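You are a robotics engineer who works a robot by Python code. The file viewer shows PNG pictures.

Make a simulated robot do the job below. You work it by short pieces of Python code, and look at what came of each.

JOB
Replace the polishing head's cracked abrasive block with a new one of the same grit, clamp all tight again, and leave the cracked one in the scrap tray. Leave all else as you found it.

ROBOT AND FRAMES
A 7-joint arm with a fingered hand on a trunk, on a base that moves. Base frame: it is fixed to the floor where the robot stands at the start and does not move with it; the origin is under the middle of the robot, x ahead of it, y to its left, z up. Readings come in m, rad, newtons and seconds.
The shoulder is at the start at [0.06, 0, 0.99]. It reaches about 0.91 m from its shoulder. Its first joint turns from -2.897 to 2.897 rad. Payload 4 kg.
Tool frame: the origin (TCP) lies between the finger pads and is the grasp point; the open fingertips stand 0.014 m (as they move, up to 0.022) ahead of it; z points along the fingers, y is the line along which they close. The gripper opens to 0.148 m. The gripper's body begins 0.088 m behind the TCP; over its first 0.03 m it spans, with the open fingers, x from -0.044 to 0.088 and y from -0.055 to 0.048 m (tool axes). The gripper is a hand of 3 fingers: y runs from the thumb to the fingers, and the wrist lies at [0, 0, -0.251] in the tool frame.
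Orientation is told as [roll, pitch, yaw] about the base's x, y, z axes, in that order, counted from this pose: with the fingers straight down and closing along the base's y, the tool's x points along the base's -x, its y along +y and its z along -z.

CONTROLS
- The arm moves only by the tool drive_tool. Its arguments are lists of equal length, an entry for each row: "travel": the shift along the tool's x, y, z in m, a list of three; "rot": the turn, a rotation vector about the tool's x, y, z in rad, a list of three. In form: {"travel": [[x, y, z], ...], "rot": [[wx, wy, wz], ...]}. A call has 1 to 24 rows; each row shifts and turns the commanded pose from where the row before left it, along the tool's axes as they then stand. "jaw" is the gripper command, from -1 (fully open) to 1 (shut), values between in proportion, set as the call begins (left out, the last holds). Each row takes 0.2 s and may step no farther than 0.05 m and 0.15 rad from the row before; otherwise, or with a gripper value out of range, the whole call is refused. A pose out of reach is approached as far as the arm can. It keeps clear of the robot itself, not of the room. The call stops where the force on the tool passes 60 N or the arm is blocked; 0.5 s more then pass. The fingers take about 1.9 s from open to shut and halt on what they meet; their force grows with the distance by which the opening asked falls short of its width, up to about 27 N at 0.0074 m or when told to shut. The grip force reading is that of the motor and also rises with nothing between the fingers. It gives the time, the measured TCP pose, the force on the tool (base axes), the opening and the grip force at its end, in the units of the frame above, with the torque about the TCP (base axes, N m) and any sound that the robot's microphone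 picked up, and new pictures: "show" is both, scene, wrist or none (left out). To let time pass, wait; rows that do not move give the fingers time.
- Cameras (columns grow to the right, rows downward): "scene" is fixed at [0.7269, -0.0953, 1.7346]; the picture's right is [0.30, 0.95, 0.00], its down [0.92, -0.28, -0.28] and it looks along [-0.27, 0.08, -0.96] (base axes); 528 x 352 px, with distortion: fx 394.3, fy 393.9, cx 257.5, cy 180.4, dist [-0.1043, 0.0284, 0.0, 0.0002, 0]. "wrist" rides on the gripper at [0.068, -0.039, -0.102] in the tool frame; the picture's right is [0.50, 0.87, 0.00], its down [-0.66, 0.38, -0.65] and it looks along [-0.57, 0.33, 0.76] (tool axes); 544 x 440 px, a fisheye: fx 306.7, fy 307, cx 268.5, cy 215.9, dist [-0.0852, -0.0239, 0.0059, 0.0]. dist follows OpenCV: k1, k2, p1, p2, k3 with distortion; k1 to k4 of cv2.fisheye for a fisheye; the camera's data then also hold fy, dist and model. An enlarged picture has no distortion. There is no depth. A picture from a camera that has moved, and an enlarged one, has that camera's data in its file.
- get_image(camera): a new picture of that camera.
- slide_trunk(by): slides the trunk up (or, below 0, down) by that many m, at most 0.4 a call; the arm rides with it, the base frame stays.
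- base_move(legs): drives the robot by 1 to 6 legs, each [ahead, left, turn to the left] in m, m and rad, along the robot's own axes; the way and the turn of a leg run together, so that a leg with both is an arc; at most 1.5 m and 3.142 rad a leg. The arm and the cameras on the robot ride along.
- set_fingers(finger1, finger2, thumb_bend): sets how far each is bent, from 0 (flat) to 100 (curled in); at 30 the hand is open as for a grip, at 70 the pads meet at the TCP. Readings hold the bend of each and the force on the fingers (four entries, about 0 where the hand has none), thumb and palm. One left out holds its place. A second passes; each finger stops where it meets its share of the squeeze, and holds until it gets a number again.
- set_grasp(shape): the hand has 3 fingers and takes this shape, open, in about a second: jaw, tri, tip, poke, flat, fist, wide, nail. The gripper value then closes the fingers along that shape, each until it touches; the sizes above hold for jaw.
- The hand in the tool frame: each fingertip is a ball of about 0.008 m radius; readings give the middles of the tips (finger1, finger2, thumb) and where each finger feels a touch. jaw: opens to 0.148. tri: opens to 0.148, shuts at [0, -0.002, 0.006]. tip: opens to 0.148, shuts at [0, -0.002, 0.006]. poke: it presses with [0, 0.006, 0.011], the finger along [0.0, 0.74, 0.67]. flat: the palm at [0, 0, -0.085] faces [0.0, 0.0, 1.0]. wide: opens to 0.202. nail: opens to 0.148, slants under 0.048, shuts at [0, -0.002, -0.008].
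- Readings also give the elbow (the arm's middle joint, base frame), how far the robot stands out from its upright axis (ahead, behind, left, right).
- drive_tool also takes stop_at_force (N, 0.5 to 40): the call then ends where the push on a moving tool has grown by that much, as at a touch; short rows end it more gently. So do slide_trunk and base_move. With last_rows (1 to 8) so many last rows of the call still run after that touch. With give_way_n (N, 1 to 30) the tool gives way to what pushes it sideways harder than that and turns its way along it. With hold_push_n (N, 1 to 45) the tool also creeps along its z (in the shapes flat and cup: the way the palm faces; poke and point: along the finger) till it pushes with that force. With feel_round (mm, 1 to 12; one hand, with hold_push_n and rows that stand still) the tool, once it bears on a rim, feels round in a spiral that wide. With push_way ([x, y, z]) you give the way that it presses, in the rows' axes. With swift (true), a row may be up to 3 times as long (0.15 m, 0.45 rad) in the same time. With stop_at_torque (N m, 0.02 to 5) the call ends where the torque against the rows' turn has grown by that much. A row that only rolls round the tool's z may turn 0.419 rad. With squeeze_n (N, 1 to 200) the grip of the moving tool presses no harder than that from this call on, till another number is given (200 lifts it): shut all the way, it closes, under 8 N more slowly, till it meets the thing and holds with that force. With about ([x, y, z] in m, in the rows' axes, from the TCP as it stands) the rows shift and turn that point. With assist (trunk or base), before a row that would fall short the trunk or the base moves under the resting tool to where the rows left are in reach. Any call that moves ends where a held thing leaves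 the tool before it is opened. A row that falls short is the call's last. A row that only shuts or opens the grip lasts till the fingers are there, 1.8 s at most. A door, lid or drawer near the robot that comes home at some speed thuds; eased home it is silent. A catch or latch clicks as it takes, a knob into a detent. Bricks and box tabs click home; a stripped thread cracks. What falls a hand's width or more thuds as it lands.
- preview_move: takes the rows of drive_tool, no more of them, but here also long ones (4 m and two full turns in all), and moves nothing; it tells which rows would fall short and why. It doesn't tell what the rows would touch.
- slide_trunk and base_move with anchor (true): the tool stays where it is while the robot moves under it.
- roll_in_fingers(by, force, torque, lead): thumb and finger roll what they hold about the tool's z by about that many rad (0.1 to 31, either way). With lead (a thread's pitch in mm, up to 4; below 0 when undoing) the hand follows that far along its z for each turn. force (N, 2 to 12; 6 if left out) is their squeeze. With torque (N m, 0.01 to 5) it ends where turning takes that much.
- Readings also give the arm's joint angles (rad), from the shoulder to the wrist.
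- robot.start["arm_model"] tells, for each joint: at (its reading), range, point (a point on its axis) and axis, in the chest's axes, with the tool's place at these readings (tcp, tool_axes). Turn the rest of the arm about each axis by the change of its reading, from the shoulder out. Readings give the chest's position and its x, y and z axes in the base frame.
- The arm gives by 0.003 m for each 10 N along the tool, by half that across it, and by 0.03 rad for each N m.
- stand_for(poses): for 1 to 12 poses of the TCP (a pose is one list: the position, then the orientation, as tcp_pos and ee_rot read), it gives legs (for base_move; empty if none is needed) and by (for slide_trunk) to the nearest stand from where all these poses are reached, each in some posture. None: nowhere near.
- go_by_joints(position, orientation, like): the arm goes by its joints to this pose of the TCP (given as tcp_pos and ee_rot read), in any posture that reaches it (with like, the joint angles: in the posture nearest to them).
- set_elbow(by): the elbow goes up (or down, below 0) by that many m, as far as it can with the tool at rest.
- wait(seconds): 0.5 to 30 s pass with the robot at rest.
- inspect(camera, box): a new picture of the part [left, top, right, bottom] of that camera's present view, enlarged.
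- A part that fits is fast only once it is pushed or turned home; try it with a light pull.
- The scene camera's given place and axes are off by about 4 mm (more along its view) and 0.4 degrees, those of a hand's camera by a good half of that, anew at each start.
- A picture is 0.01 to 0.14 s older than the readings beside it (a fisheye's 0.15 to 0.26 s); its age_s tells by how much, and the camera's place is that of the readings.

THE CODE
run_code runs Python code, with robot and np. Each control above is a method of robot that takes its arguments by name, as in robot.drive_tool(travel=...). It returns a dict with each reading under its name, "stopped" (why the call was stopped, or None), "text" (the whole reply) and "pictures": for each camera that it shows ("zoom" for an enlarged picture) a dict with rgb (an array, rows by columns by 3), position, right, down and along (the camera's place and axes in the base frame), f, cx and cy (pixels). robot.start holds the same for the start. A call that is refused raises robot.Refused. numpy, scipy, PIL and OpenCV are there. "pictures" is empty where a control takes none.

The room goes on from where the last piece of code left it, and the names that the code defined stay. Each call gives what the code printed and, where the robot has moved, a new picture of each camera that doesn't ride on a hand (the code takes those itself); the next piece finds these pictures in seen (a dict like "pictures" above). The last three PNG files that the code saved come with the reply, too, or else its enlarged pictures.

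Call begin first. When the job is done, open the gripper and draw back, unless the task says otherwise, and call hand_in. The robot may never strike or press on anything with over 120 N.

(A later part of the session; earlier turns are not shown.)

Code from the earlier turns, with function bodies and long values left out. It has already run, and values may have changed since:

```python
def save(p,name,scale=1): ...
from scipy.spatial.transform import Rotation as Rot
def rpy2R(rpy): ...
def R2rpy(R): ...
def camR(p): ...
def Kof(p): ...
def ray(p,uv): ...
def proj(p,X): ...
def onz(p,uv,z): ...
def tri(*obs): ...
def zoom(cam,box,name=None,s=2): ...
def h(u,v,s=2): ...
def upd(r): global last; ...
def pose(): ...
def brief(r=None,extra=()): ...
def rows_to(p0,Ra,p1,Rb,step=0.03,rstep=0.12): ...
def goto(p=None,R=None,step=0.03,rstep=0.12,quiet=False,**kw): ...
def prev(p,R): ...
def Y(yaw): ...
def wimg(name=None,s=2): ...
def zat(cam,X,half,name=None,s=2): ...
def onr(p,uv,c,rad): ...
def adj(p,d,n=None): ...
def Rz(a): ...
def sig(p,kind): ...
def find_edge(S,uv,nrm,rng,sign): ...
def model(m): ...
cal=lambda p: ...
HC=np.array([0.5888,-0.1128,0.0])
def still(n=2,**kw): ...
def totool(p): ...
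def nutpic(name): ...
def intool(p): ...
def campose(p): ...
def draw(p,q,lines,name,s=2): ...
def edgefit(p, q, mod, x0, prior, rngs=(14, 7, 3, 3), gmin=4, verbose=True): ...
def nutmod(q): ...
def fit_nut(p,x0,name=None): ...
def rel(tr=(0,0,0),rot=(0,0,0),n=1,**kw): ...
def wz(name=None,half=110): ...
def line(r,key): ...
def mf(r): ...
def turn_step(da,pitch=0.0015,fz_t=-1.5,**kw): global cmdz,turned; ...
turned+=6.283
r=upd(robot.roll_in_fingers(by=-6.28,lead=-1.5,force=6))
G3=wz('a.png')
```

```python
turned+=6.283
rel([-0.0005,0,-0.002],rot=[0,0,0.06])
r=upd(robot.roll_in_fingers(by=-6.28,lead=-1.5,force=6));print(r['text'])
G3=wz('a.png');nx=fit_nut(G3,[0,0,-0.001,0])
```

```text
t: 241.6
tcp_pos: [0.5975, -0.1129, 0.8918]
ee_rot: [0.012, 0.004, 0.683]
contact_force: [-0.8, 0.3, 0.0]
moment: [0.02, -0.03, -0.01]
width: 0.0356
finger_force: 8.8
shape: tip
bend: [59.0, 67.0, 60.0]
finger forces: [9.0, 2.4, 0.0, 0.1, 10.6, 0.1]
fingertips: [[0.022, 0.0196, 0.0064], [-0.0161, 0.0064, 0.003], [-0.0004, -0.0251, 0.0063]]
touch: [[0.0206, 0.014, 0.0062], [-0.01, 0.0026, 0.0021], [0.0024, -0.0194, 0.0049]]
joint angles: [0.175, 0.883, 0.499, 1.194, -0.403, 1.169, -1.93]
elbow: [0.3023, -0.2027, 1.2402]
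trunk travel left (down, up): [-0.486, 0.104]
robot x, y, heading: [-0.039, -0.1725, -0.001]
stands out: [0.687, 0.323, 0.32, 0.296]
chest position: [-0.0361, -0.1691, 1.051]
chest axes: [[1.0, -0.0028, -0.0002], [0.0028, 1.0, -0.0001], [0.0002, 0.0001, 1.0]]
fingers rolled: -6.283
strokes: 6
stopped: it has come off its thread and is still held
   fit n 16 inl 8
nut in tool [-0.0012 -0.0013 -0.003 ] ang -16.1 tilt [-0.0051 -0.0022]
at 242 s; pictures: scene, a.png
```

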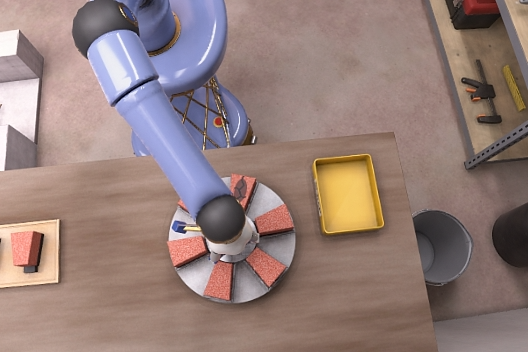

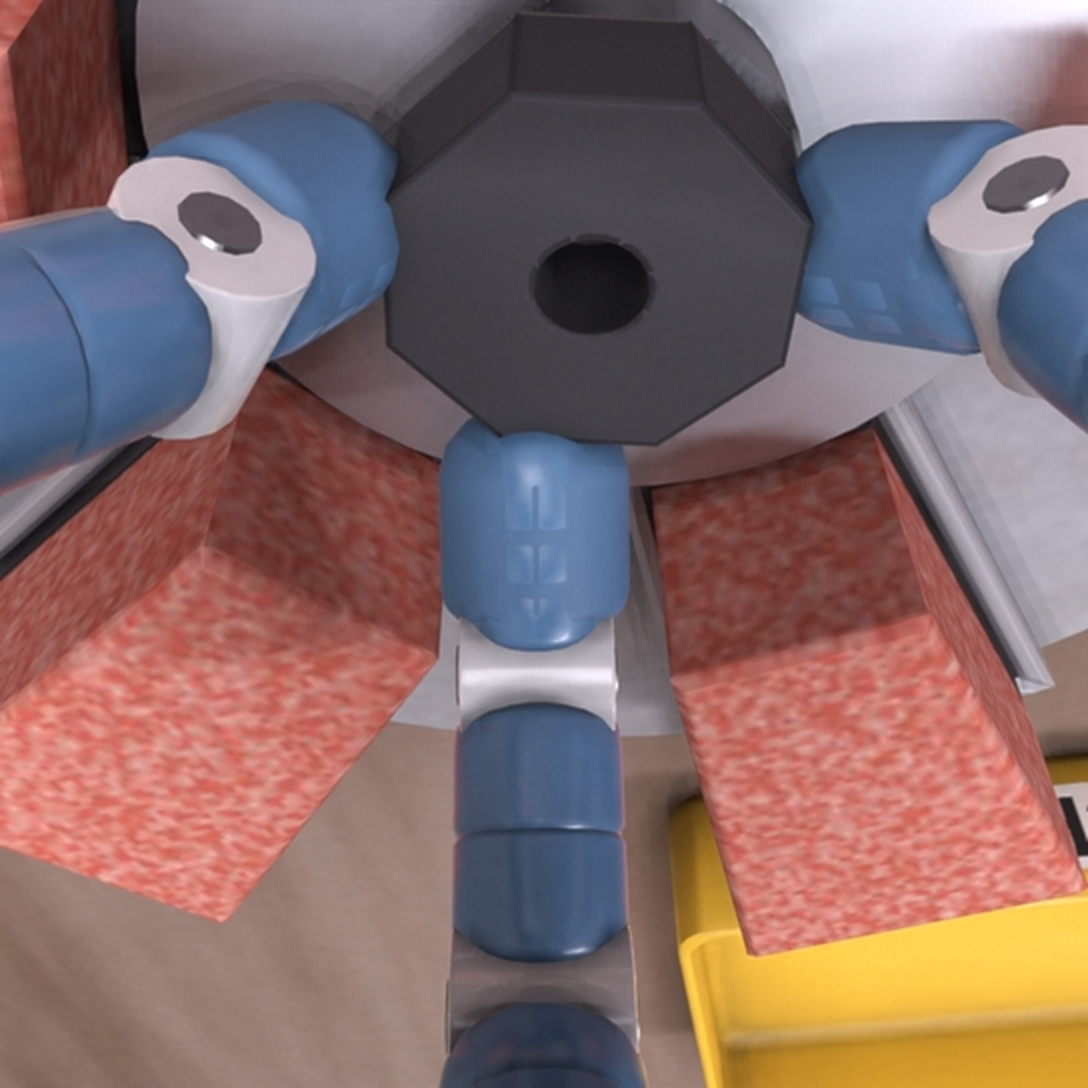

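```python
q=intool(G3);print(onz(q,h(592,287),-0.002))
c=onz(q,h(592,287),-0.002)
nx=fit_nut(G3,[c[0],c[1],c[2],np.radians(17)],'a.png')
r=rel([0,0,-0.04],n=6);brief(r,('finger forces',))
G4=wz(half=130);nx=fit_nut(G4,nx[:4],'b.png')
```

```text
[ 0.011  -0.0023 -0.002 ]
   fit n 98 inl 79
nut in tool [ 0.0088 -0.0009  0.0016] ang 17.9 tilt [0.0033 0.0189]
{'stopped': None, 't': 243.3, 'tcp_pos': [0.5988, -0.1143, 0.9302], 'ee_rot': [0.012, 0.004, 0.683], 'contact_force': [0.0, 0.4, -0.7], 'moment': [-0.01, -0.01, 0.02], 'width': 0.0349, 'finger_force': 10.3, 'finger forces': [9.4, 3.1, 0.0, 0.1, 11.4, 0.0]}
   > touch: [[0.0197, 0.0149, 0.0054], [-0.0121, 0.0011, 0.0023], [0.0017, -0.0201, 0.0055]]
   > joints allow a turn about the tool's z of: [5.585, -1.222]
   fit n 98 inl 86
nut in tool [ 0.0083 -0.0006  0.0012] ang 20.1 tilt [0.0054 0.0195]
at 243 s; pictures: scene, a.png, b.png
```

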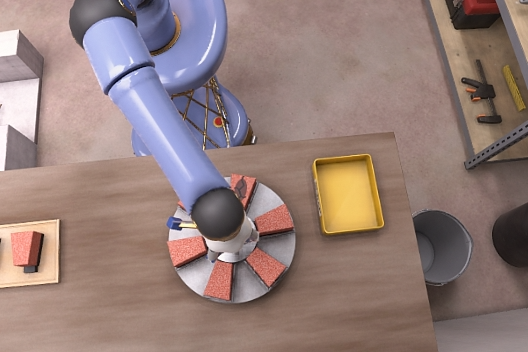

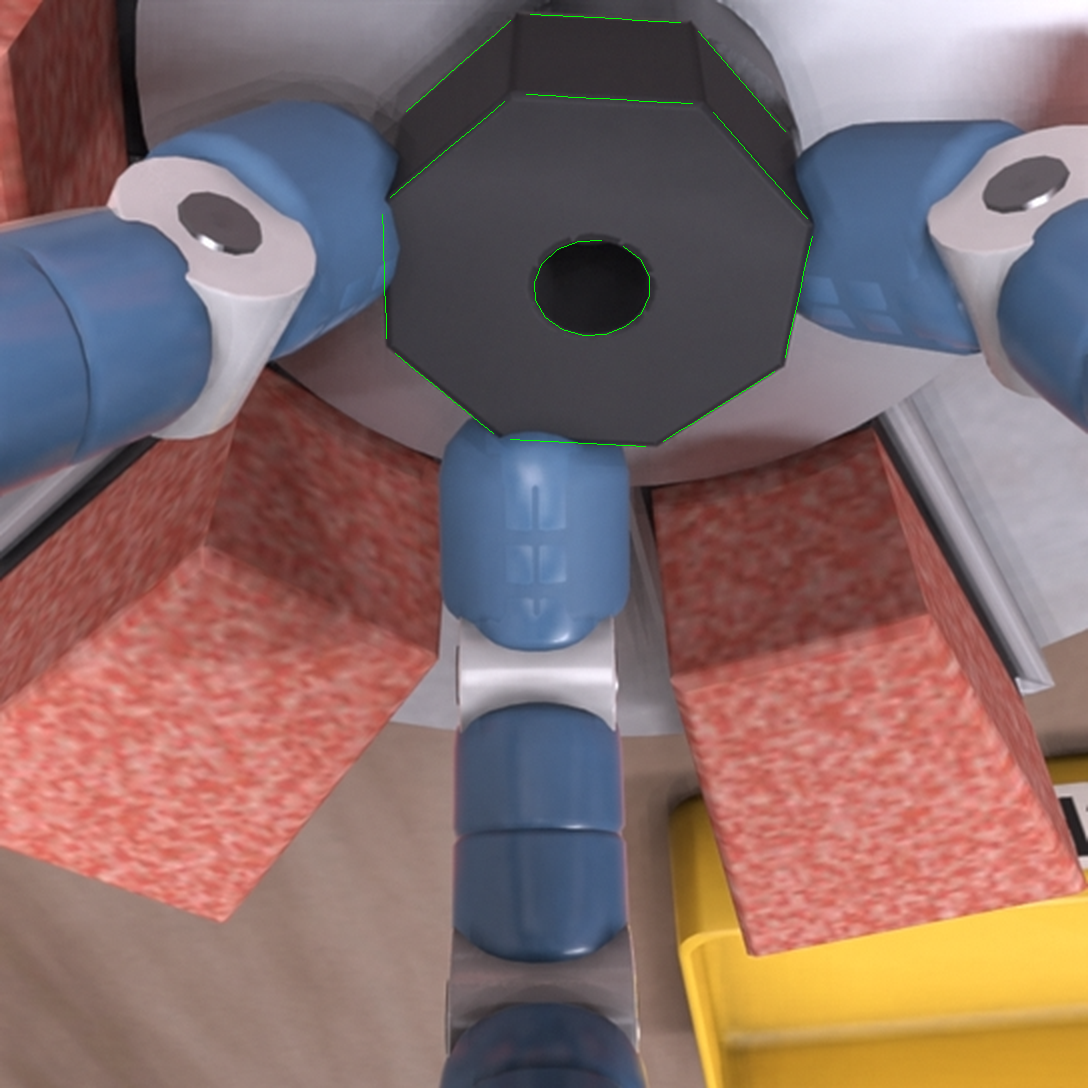

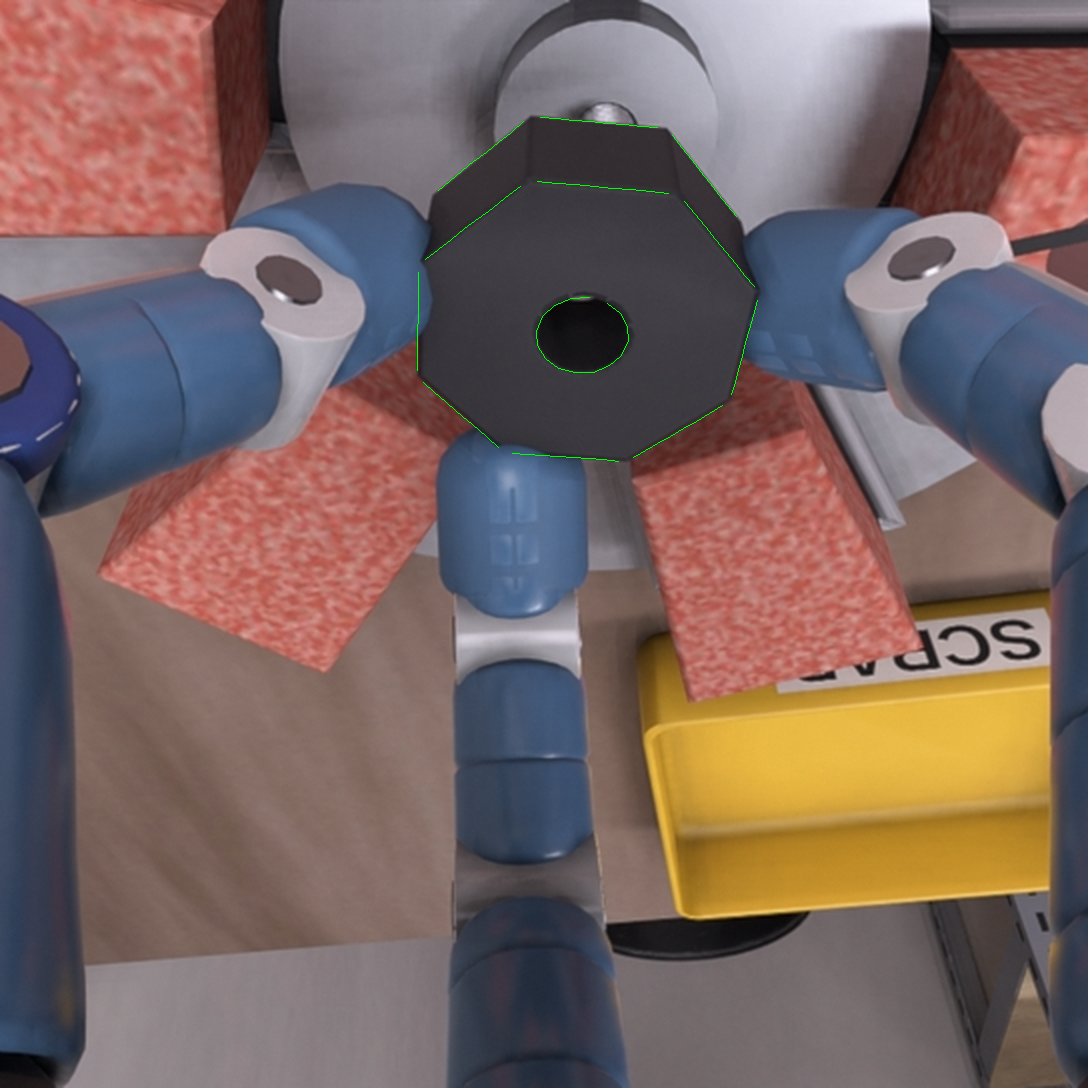

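```python
turned+=6.283
goto([0.43,-0.33,0.93],Y(0.68),step=0.015)
goto([0.43,-0.33,0.85],None,step=0.012,quiet=True)
r=goto([0.43,-0.33,0.80],None,step=0.003,stop_at_force=2.5);brief(r,('finger forces',))
G4=wz('a.png',half=130)
```

```text
{'stopped': None, 't': 247.5, 'tcp_pos': [0.4297, -0.3292, 0.9316], 'ee_rot': [0.005, 0.002, 0.683], 'contact_force': [0.4, -0.3, -0.1], 'moment': [0.01, 0.01, 0.01], 'width': 0.0338, 'finger_force': 10.9}
   > touch: [[0.0198, 0.0153, 0.0067], [-0.0113, 0.0009, 0.0033], [0.0022, -0.0199, 0.005]]
   > joints allow a turn about the tool's z of: [6.283, -1.222]
{'stopped': "stopped in row 13: the force on the tool changed by as much as was asked; the commanded pose now lies on the row's line, as far along as the tool got", 't': 252.2, 'tcp_pos': [0.4279, -0.3299, 0.8158], 'ee_rot': [-0.001, -0.003, 0.682], 'contact_force': [0.5, 0.7, 0.6], 'moment': [0.04, 0.06, 0.03], 'width': 0.0346, 'finger_force': 12.4}
   > touch: [[0.02, 0.0162, 0.0066], [-0.0106, 0.0002, 0.0027], [0.0017, -0.0192, 0.0056]]
   > joints allow a turn about the tool's z of: [6.283, -1.222]
   > stopped in row 13: the force on the tool changed by as much as was asked; the commanded pose now lies on the row's line, as far along as the tool got
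{'stopped': "stopped in row 13: the force on the tool changed by as much as was asked; the commanded pose now lies on the row's line, as far along as the tool got", 't': 252.2, 'tcp_pos': [0.4279, -0.3299, 0.8158], 'ee_rot': [-0.001, -0.003, 0.682], 'contact_force': [0.5, 0.7, 0.6], 'moment': [0.04, 0.06, 0.03], 'width': 0.0346, 'finger_force': 12.4, 'finger forces': [10.9, 5.6, 0.1, 0.0, 13.4, 0.1]}
   > touch: [[0.02, 0.0162, 0.0066], [-0.0106, 0.0002, 0.0027], [0.0017, -0.0192, 0.0056]]
   > joints allow a turn about the tool's z of: [6.283, -1.222]
   > stopped in row 13: the force on the tool changed by as much as was asked; the commanded pose now lies on the row's line, as far along as the tool got
at 252 s; pictures: scene, a.png
```

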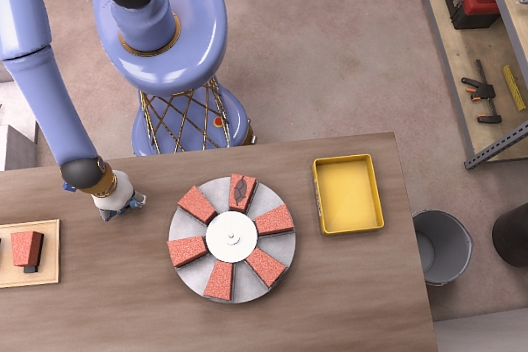

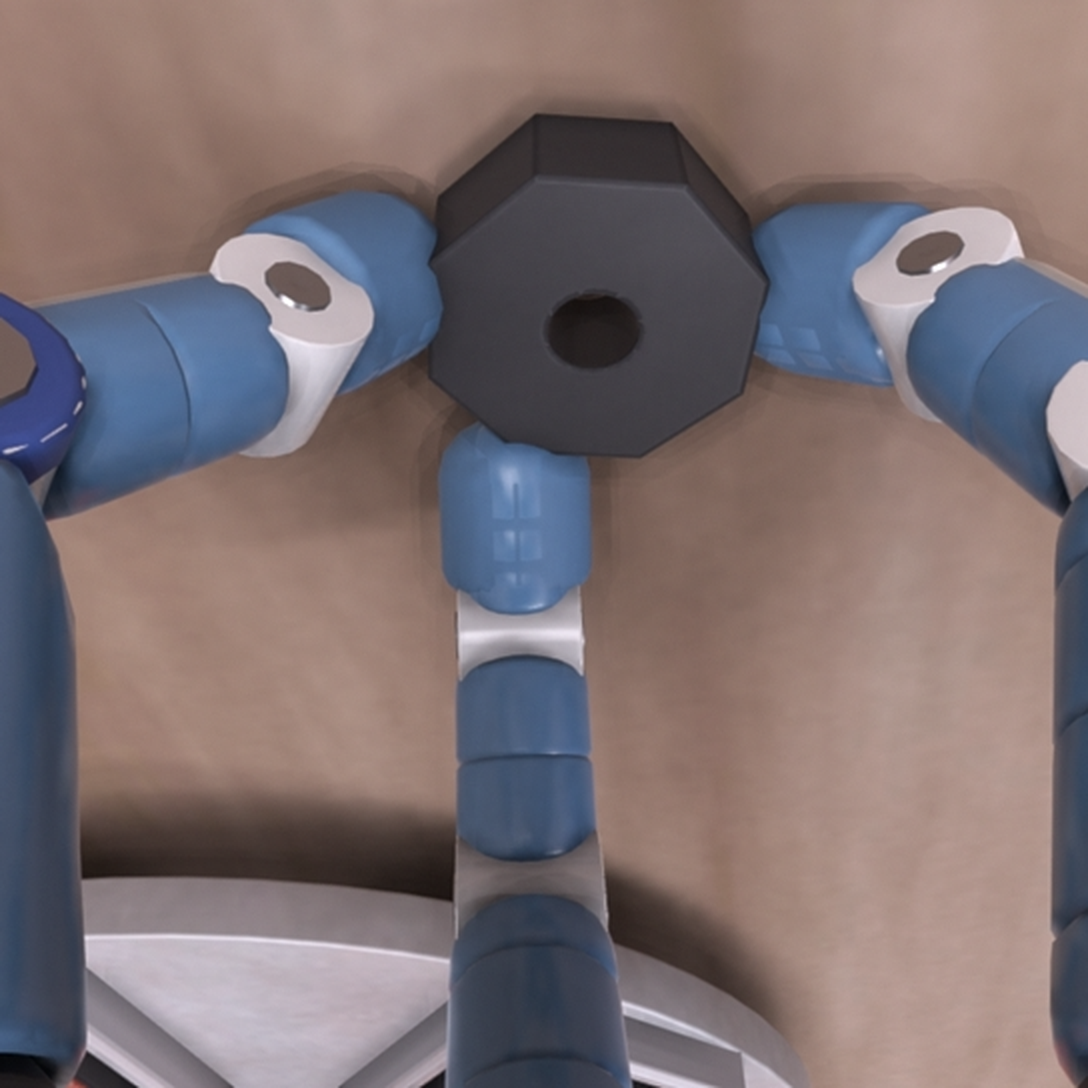

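```python
still(2,jaw=0.1)
G4=wz(half=130);nx=fit_nut(G4,nx[:4]);P,R=pose();NUTP=P+R@nx[:3];print('nut on table',NUTP)
rel([0,0,-0.03],n=3);goto([0.43,-0.33,0.94],None,quiet=True)
YD=np.radians(-28.97)
goto([HC[0],HC[1],0.93],Y(YD),jaw=0.3)
D0=zat('wrist',[HC[0],HC[1],0.86],100,'a.png')
D1=zoom('scene',[80,160,310,310],'b.png')
```

```text
fit n 104 inl 96
nut in tool [ 0.0097 -0.0001  0.0009] ang 19.0 tilt [0.0014 0.0099]
nut on table [ 0.4218 -0.3362  0.8158]
{'stopped': None, 't': 258.5, 'tcp_pos': [0.5885, -0.1164, 0.9299], 'ee_rot': [-0.004, 0.007, -0.513], 'contact_force': [-0.2, -0.5, -0.5], 'moment': [0.01, 0.01, 0.0], 'width': 0.0521, 'finger_force': 0.0}
   > joints allow a turn about the tool's z of: [4.363, -2.443]
at 258 s; pictures: scene, a.png, b.png
```

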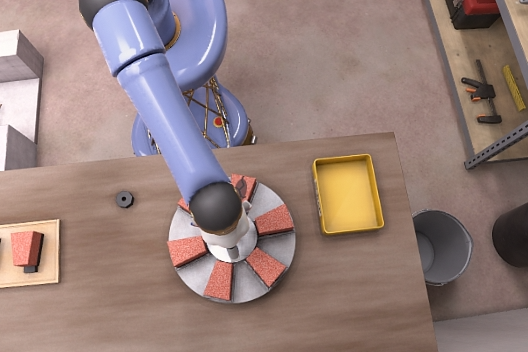

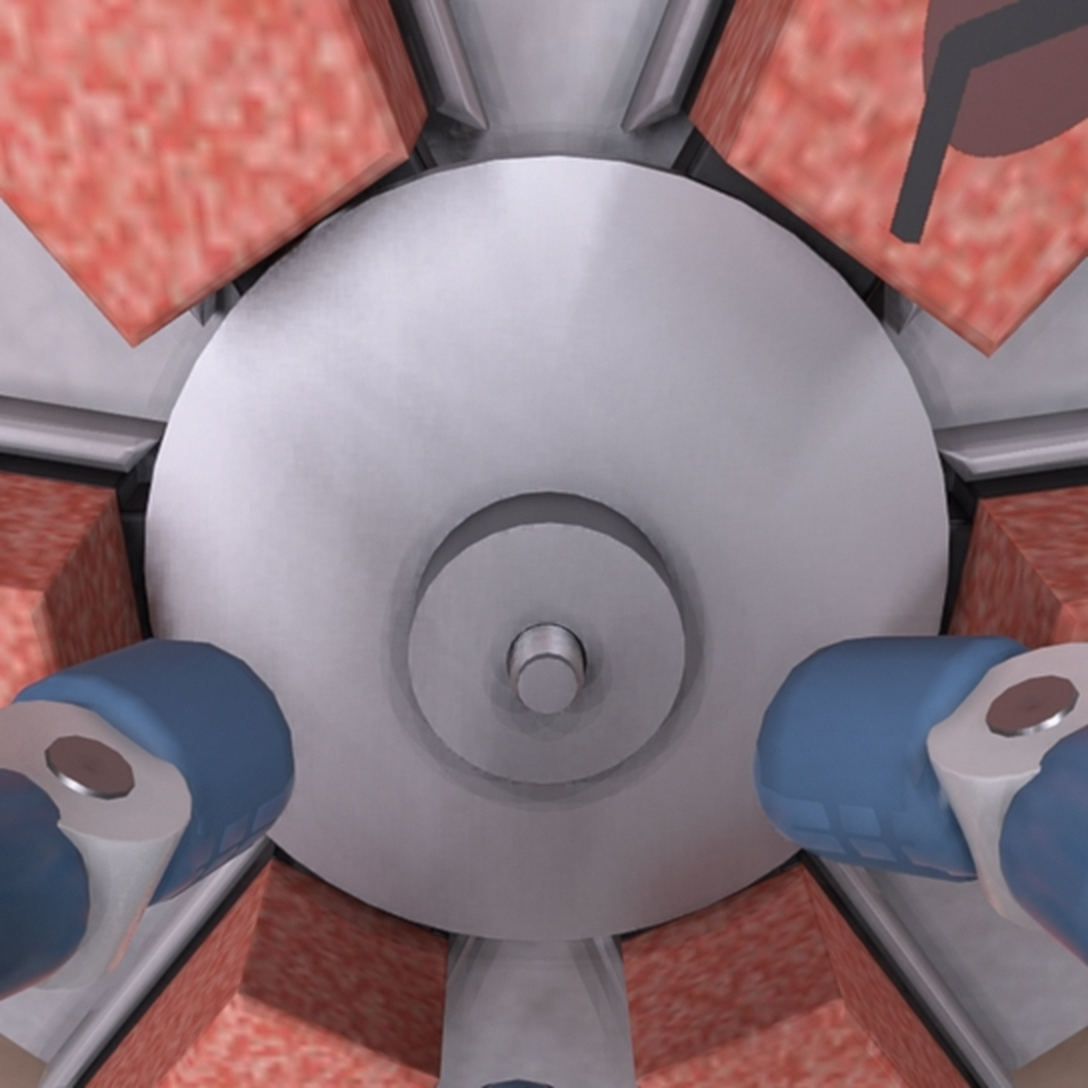

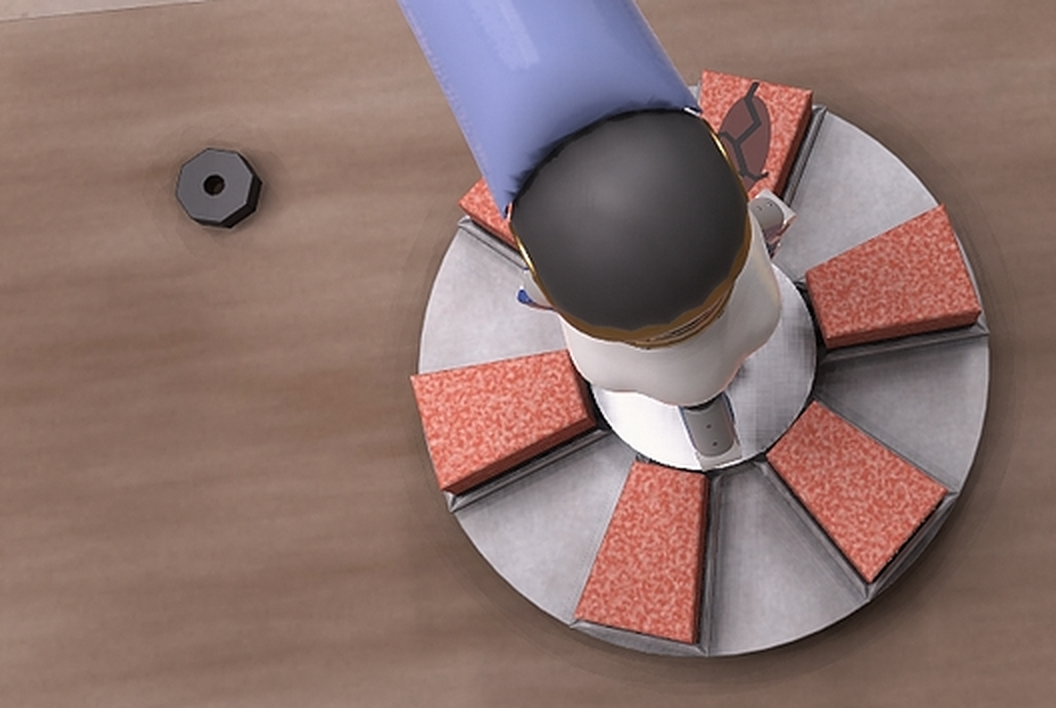

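```python
def circ(c,r,n=32,R=np.eye(3)):
    a=np.linspace(0,2*np.pi,n,endpoint=False);N=np.stack([np.cos(a),np.sin(a),0*a],1)@R.T;T=np.stack([-np.sin(a),np.cos(a),0*a],1)@R.T
    return np.array(c)+N*r,N,T
q=cal(D0)
print('hub',[np.linalg.norm((onz(q,h(*u),0.861)-onz(q,h(547,660),0.861))[:2]) for u in [(409,655),(685,655),(547,522),(547,785)]],onz(q,h(547,660),0.861))
print('stud',[np.linalg.norm((onz(q,h(*u),0.861)-onz(q,h(547,660),0.861))[:2]) for u in [(509,660),(586,660),(547,622)]])
qt=intool(D0);print('hub in tool',onz(qt,h(547,660),0.069),onz(qt,h(547,684),0.061))
goto([HC[0],HC[1],0.885],Y(YD),quiet=True);still(1,jaw=0.33)
goto([HC[0],HC[1],0.872],Y(YD),step=0.004,stop_at_force=3)
D1=wz('a.png',130)
```

```text
hub [np.float64(0.01906284234185191), np.float64(0.01901870751303235), np.float64(0.018893833206938028), np.float64(0.0196504830840211)] [ 0.5893 -0.1125  0.861 ]
stud [np.float64(0.005253799924188776), np.float64(0.005390438451645375), np.float64(0.005471176274025116)]
hub in tool [0.0002 0.0048 0.069 ] [0.0004 0.0045 0.061 ]
{'stopped': None, 't': 261.1, 'tcp_pos': [0.5883, -0.1121, 0.8729], 'ee_rot': [-0.002, -0.003, -0.501], 'contact_force': [0.4, 0.4, 1.0], 'moment': [0.0, -0.01, -0.02], 'width': 0.0481, 'finger_force': 0.0}
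   > joints allow a turn about the tool's z of: [4.363, -2.443]
at 261 s; pictures: scene, a.png
```

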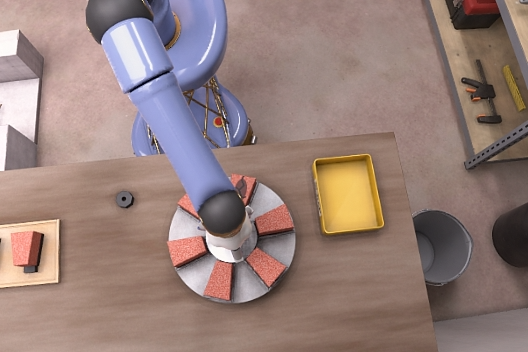

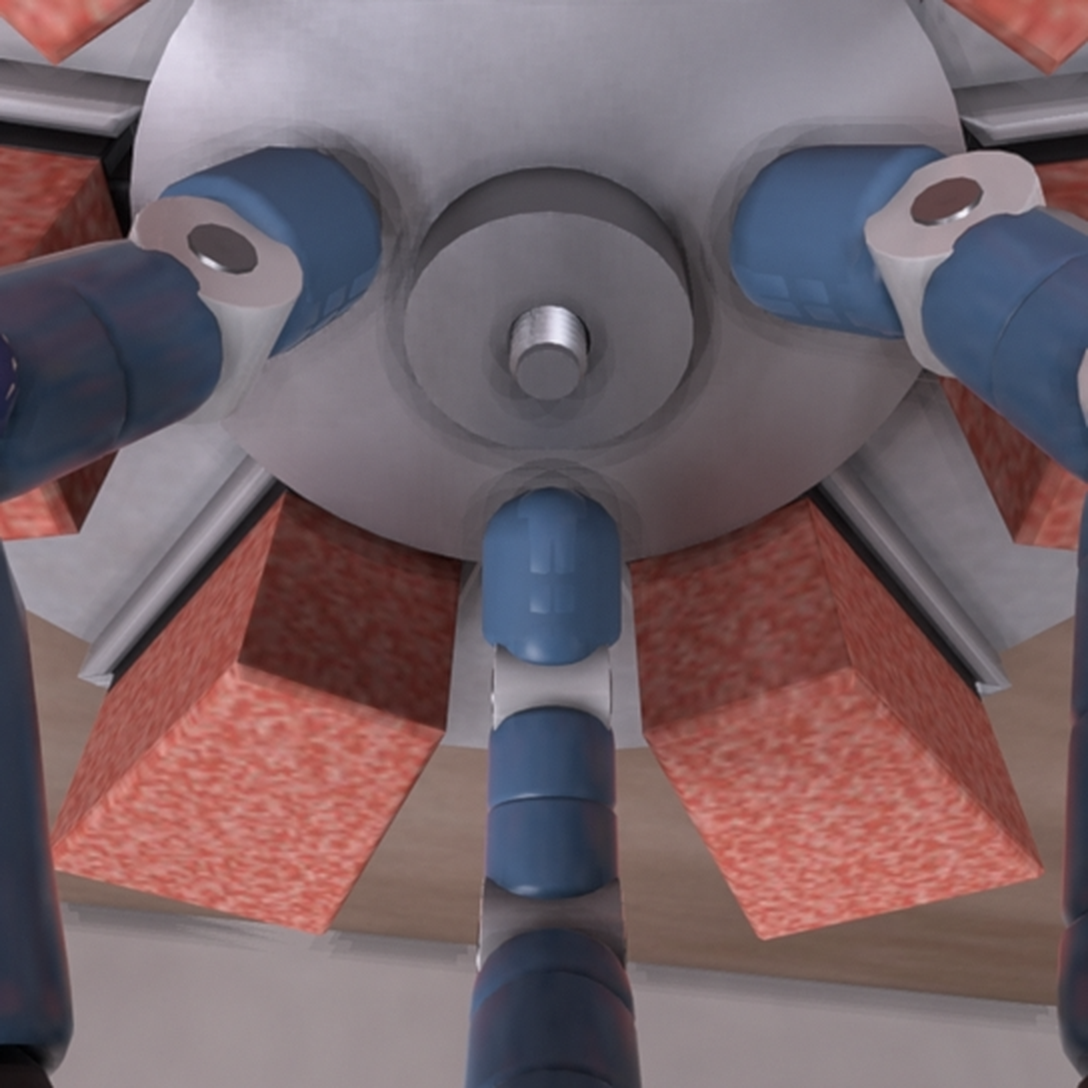

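```python
r=rel([0,0,0.016],n=8,stop_at_force=2.5);brief(r)
r=still(3);print(mf(r),r['tcp_pos'])
r=still(3,jaw=1,squeeze_n=18);brief(r,('fingertips','finger forces'))
DISC_GRIP=pose()
D2=wz('a.png',130)
```

```text
{'stopped': "stopped in row 5: the force on the tool changed by as much as was asked; the commanded pose now lies on the row's line, as far along as the tool got", 't': 262.6, 'tcp_pos': [0.5864, -0.1123, 0.8666], 'ee_rot': [-0.002, -0.003, -0.501], 'contact_force': [-1.1, 0.3, 1.2], 'moment': [-0.02, -0.03, 0.02], 'width': 0.0485, 'finger_force': 0.1}
   > touch: [[0.0276, 0.017, 0.015], [-0.0262, 0.0182, 0.0162], -]
   > joints allow a turn about the tool's z of: [4.363, -2.443]
   > stopped in row 5: the force on the tool changed by as much as was asked; the commanded pose now lies on the row's line, as far along as the tool got
[ 0.02 -0.14  0.76] [0.5864, -0.1123, 0.8666]
{'stopped': None, 't': 264.9, 'tcp_pos': [0.5869, -0.1127, 0.8664], 'ee_rot': [-0.002, -0.003, -0.499], 'contact_force': [1.0, -0.4, -0.3], 'moment': [-0.01, -0.01, 0.02], 'width': 0.0301, 'finger_force': 12.9, 'fingertips': [[0.0192, 0.0112, 0.006], [-0.0209, 0.0132, 0.0064], [0.0002, -0.023, 0.0053]], 'finger forces': [10.2, 11.9, 0.1, 0.0, 13.5, 0.0]}
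   > mean force: [0.1, -0.48, 0.69]
   > touch: [[0.0153, 0.0075, 0.0053], [-0.018, 0.0091, 0.0064], [0.0012, -0.0183, 0.0067]]
   > joints allow a turn about the tool's z of: [4.363, -2.443]
at 265 s; pictures: scene, a.png
```

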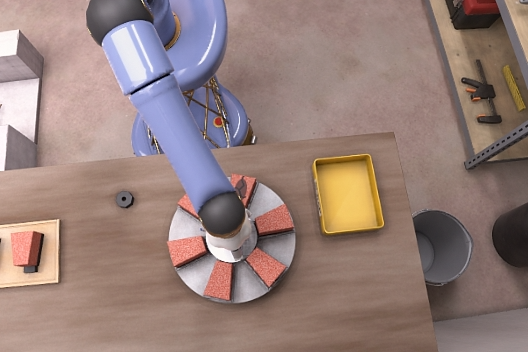

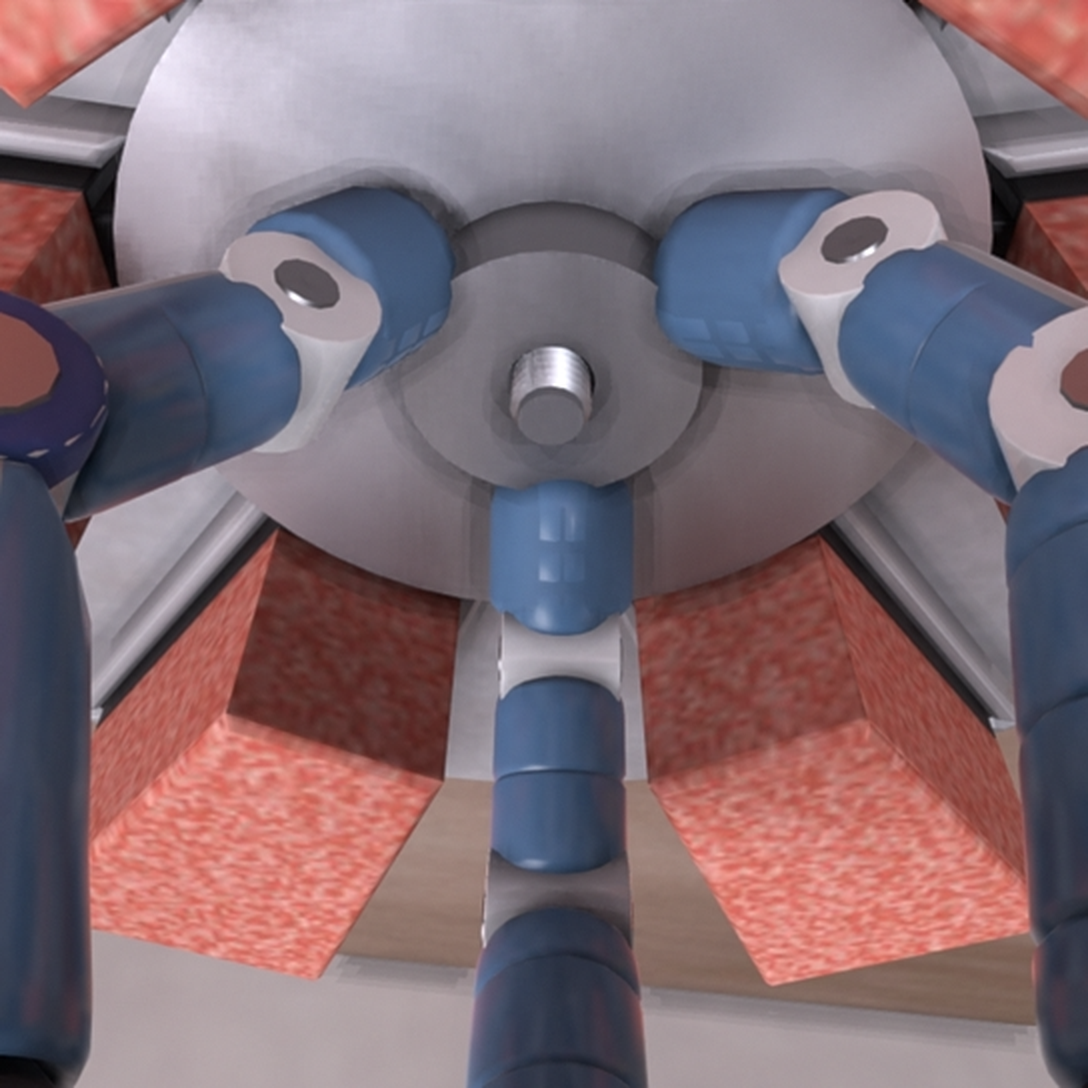

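```python
r=still(3);print(r['finger forces'],line(r,'touch'),mf(r))
r=rel([0,0,-0.006],n=4);r=still(5);brief(r,('fingertips','finger forces'))
D3=wz('a.png',130)
r=upd(robot.wait(seconds=3));brief(r,('fingertips','finger forces'))
D4=wz('b.png',130)
```

```text
[10.2, 11.9, 0.0, 0.0, 13.5, 0.0] ['touch: [[0.0148, 0.0076, 0.0062], [-0.0181, 0.0088, 0.0064], [0.0014, -0.0186, 0.0061]]'] [ 0.49 -1.   -0.01]
{'stopped': None, 't': 268.0, 'tcp_pos': [0.5874, -0.1123, 0.8728], 'ee_rot': [-0.002, -0.001, -0.501], 'contact_force': [0.5, 0.6, -5.2], 'moment': [-0.02, -0.01, 0.0], 'width': 0.0301, 'finger_force': 18.5, 'fingertips': [[0.0189, 0.0113, 0.0051], [-0.0206, 0.0113, 0.0063], [0.0002, -0.023, 0.0053]], 'finger forces': [15.6, 15.6, 0.0, 0.0, 19.3, 0.1]}
   > mean force: [0.02, -0.08, -4.65]
   > touch: [[0.0142, 0.0082, 0.0047], [-0.0179, 0.0086, 0.0059], [-0.0002, -0.0178, 0.0056]]
   > joints allow a turn about the tool's z of: [4.363, -2.443]
{'stopped': None, 't': 271.0, 'tcp_pos': [0.5874, -0.1122, 0.8728], 'ee_rot': [-0.002, -0.001, -0.501], 'contact_force': [-0.2, 0.3, -4.0], 'moment': [0.03, -0.01, -0.02], 'width': 0.0299, 'finger_force': 18.2, 'fingertips': [[0.0192, 0.0095, 0.0052], [-0.0211, 0.0129, 0.0062], [0.0002, -0.023, 0.0053]], 'finger forces': [15.8, 15.4, 0.1, 0.0, 20.4, 0.1]}
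   > mean force: [0.07, 0.03, -4.8]
   > touch: [[0.0145, 0.0067, 0.0048], [-0.0173, 0.0091, 0.006], [0.0011, -0.0189, 0.0062]]
at 271 s; pictures: scene, a.png, b.png
```

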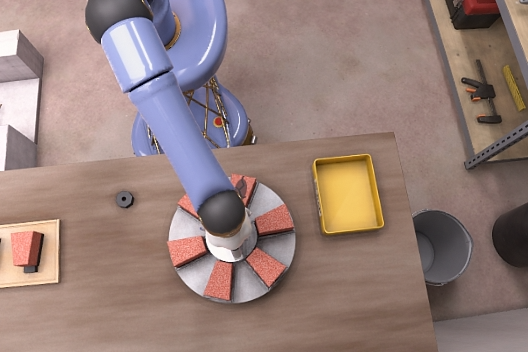

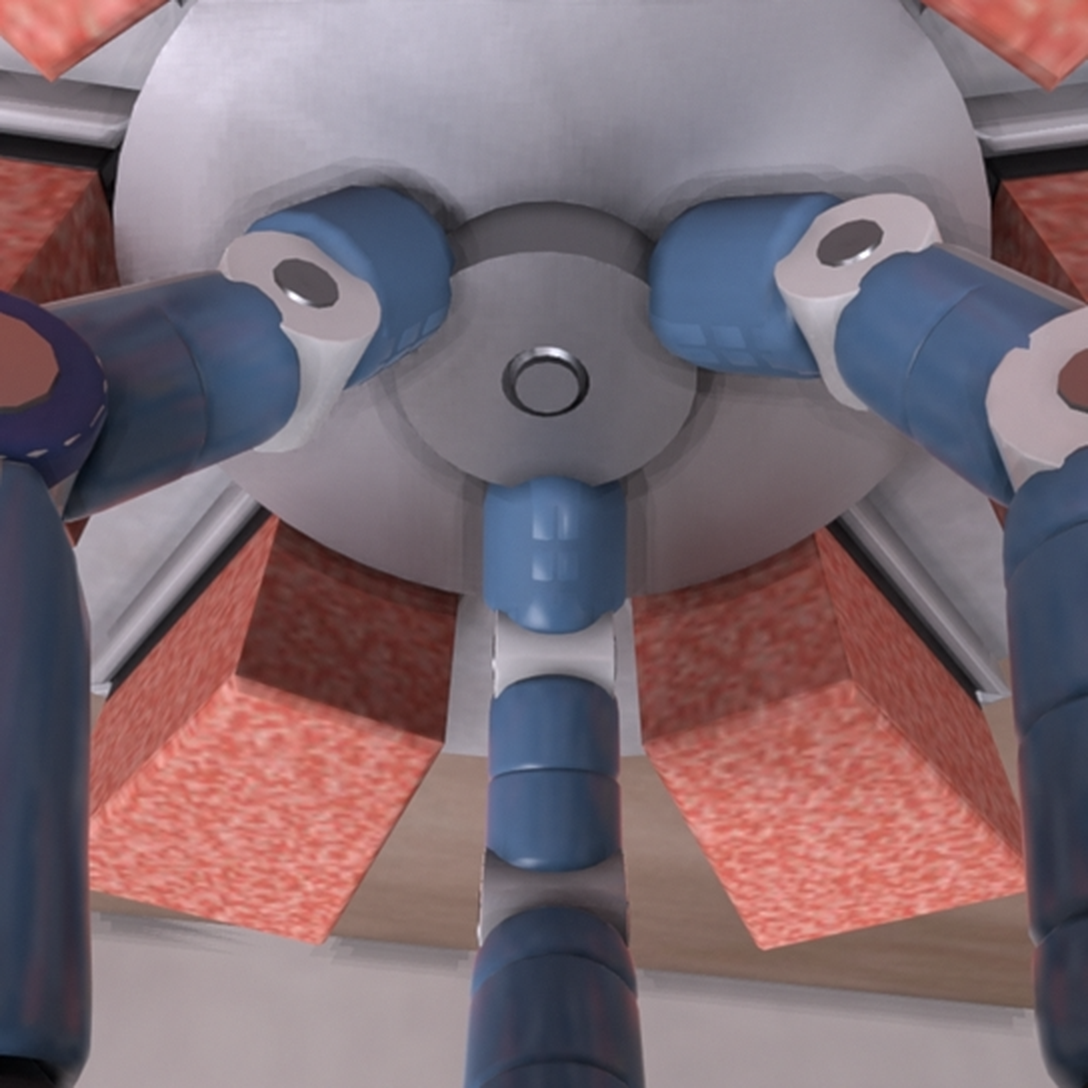

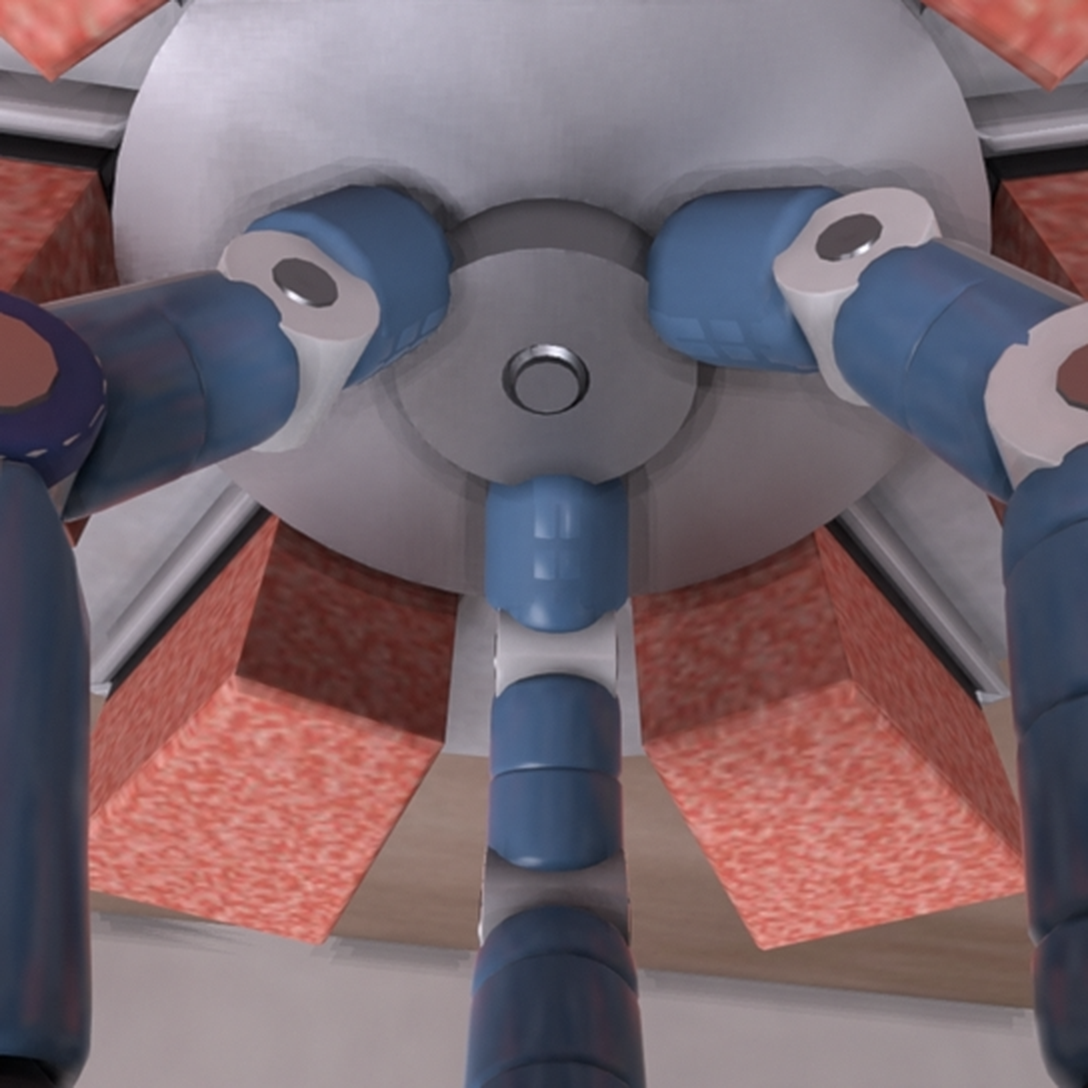

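```python
def discmod(q):
    def mod(x):
        R=Rot.from_rotvec([x[3],x[4],0]).as_matrix();c=x[:3];out=[]   # c: hub top centre, tool frame
        P,N,T=circ(c,0.019,36,R);v=q['position']-P;f=(v*N).sum(1)/np.linalg.norm(v,axis=1)
        k=f>0.42
        out.append(('nut',P[k],N[k],T[k],-1)) if False else None
        a=np.radians(np.linspace(-65,5,10));N=np.stack([np.cos(a),np.sin(a),0*a],1)@R.T;T=np.stack([-np.sin(a),np.cos(a),0*a],1)@R.T
        out.append(('nut',c+N*0.019,N,T,-1));out.append(('nut',c+N*0.019+R@np.array([0,0,0.012]),N,T,1))
        P,N,T=circ(c+R@np.array([0,0,0.012]),0.057,60,R);out.append(('nut',P,N,T,-1))
        return out
    return mod
def fit_disc(p,x0,name=None):
    q=intool(p);mod=discmod(q)
    x=edgefit(p,q,mod,list(x0)+[0,0],np.array([.005,.005,.005,.03,.03]),gmin=2,rngs=(10,5,3,3))
    if name: draw(p,q,[m[1] for m in mod(x) if m[4]],name)
    print('hub top in tool',x[:3],'tilt',x[3:]);return x
for p in (D2,D3,D4): dx=fit_disc(p,[0,0.001,0.004])
for i in range(3):
    r=upd(robot.wait(seconds=3));print(r['finger_force'],r['width'],r['fingertips'],mf(r))
    D5=wz(None,130);dx=fit_disc(D5,[0,0.001,0.004],'a.png')
```

```text
fit n 48 inl 48
hub top in tool [-0.0011  0.0006  0.0034] tilt [0.0032 0.0072]
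   fit n 48 inl 48
hub top in tool [-0.0015  0.      0.0035] tilt [-0.0124  0.0267]
   fit n 47 inl 46
hub top in tool [-0.0011 -0.0002  0.0036] tilt [-0.0113  0.0196]
18.1 0.0299 [[0.0192, 0.0095, 0.0052], [-0.0217, 0.0114, 0.0061], [0.0002, -0.023, 0.0053]] [-0.06 -0.09 -4.86]
   fit n 48 inl 47
hub top in tool [-0.0013 -0.0003  0.0036] tilt [-0.0128  0.02  ]
18.0 0.0302 [[0.0192, 0.0095, 0.0052], [-0.0217, 0.0114, 0.0061], [0.0002, -0.023, 0.0053]] [ 0.19  0.18 -4.75]
   fit n 48 inl 47
hub top in tool [-0.0012 -0.0004  0.0036] tilt [-0.0116  0.0194]
17.6 0.0302 [[0.0192, 0.0095, 0.0052], [-0.0217, 0.0114, 0.0061], [0.0002, -0.023, 0.0053]] [-0.02  0.01 -4.79]
   fit n 47 inl 45
hub top in tool [-0.0012 -0.0004  0.0036] tilt [-0.0117  0.0197]
at 280 s; pictures: scene, a.png
```

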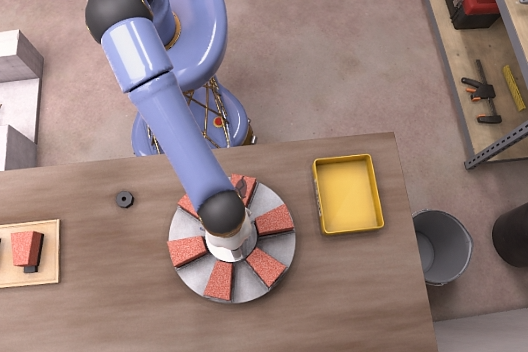

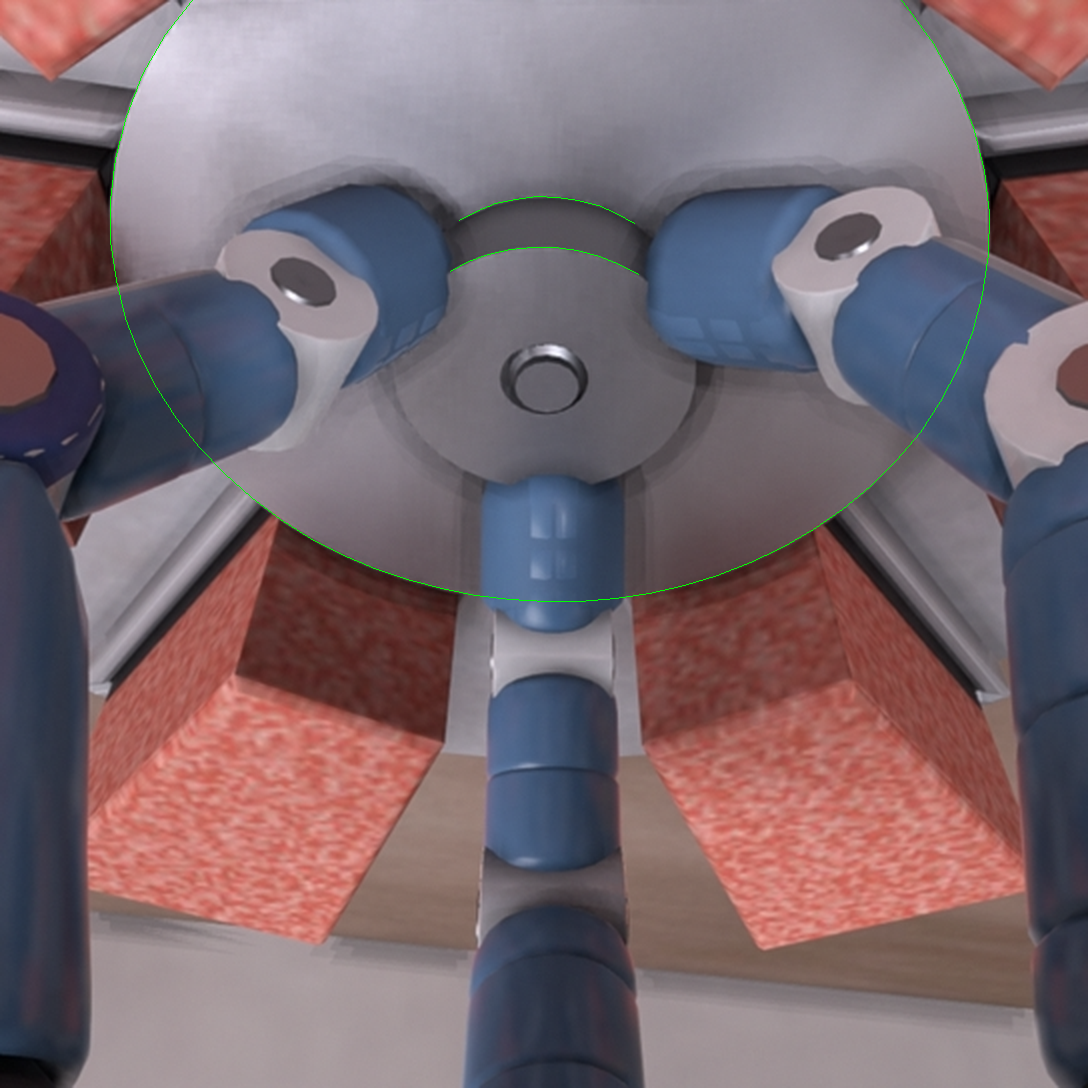

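```python
for i in range(3):
    r=rel([0,0,-0.016],n=5);print(r['tcp_pos'],r['contact_force'],r['width'],r['stopped'])
    if r['stopped'] or abs(r['contact_force'][2])>9: break
DISC_UP=pose()
D6=wz(None,130);dx=fit_disc(D6,[0,0.001,0.004],'a.png')
if not r['stopped'] and dx[2]<0.005:
    goto([0.54,-0.37,0.922],None,step=0.012)
    goto([0.54,-0.37,0.835],None,step=0.008,quiet=True)
    r=goto([0.54,-0.37,0.81],None,step=0.002,stop_at_force=4)
    D7=wz(None,130);dx=fit_disc(D7,[0,0.001,0.004],'b.png')
```

```text
[0.5877, -0.1133, 0.8886] [0.2, -0.1, -5.1] 0.0302 None
[0.5872, -0.1115, 0.9055] [0.7, -0.5, -4.0] 0.0302 None
[0.587, -0.1129, 0.9196] [0.2, 0.0, -4.3] 0.0302 None
   fit n 41 inl 41
hub top in tool [-0.0011 -0.0005  0.0036] tilt [-0.0142  0.0141]
{'stopped': None, 't': 288.7, 'tcp_pos': [0.5385, -0.3687, 0.9246], 'ee_rot': [0.0, -0.001, -0.499], 'contact_force': [0.4, 0.6, -5.4], 'moment': [-0.01, -0.02, -0.02], 'width': 0.0302, 'finger_force': 17.8}
   > touch: [[0.015, 0.0072, 0.0043], [-0.0182, 0.0081, 0.0064], [0.0001, -0.0191, 0.0063]]
   > joints allow a turn about the tool's z of: [4.887, -2.094]
{'stopped': "stopped in row 9: the force on the tool changed by as much as was asked; the commanded pose now lies on the row's line, as far along as the tool got", 't': 293.8, 'tcp_pos': [0.541, -0.3708, 0.8204], 'ee_rot': [-0.002, -0.003, -0.501], 'contact_force': [-1.4, 0.5, -3.4], 'moment': [0.03, -0.02, -0.03], 'width': 0.0293, 'finger_force': 17.9}
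   > touch: [[0.0149, 0.0056, 0.0062], [-0.0184, 0.0074, 0.0063], [-0.0003, -0.0189, 0.0062]]
   > joints allow a turn about the tool's z of: [5.061, -2.094]
   > stopped in row 9: the force on the tool changed by as much as was asked; the commanded pose now lies on the row's line, as far along as the tool got
   fit n 51 inl 51
hub top in tool [-0.0008 -0.0006  0.004 ] tilt [0.0016 0.006 ]
at 294 s; pictures: scene, a.png, b.png
```

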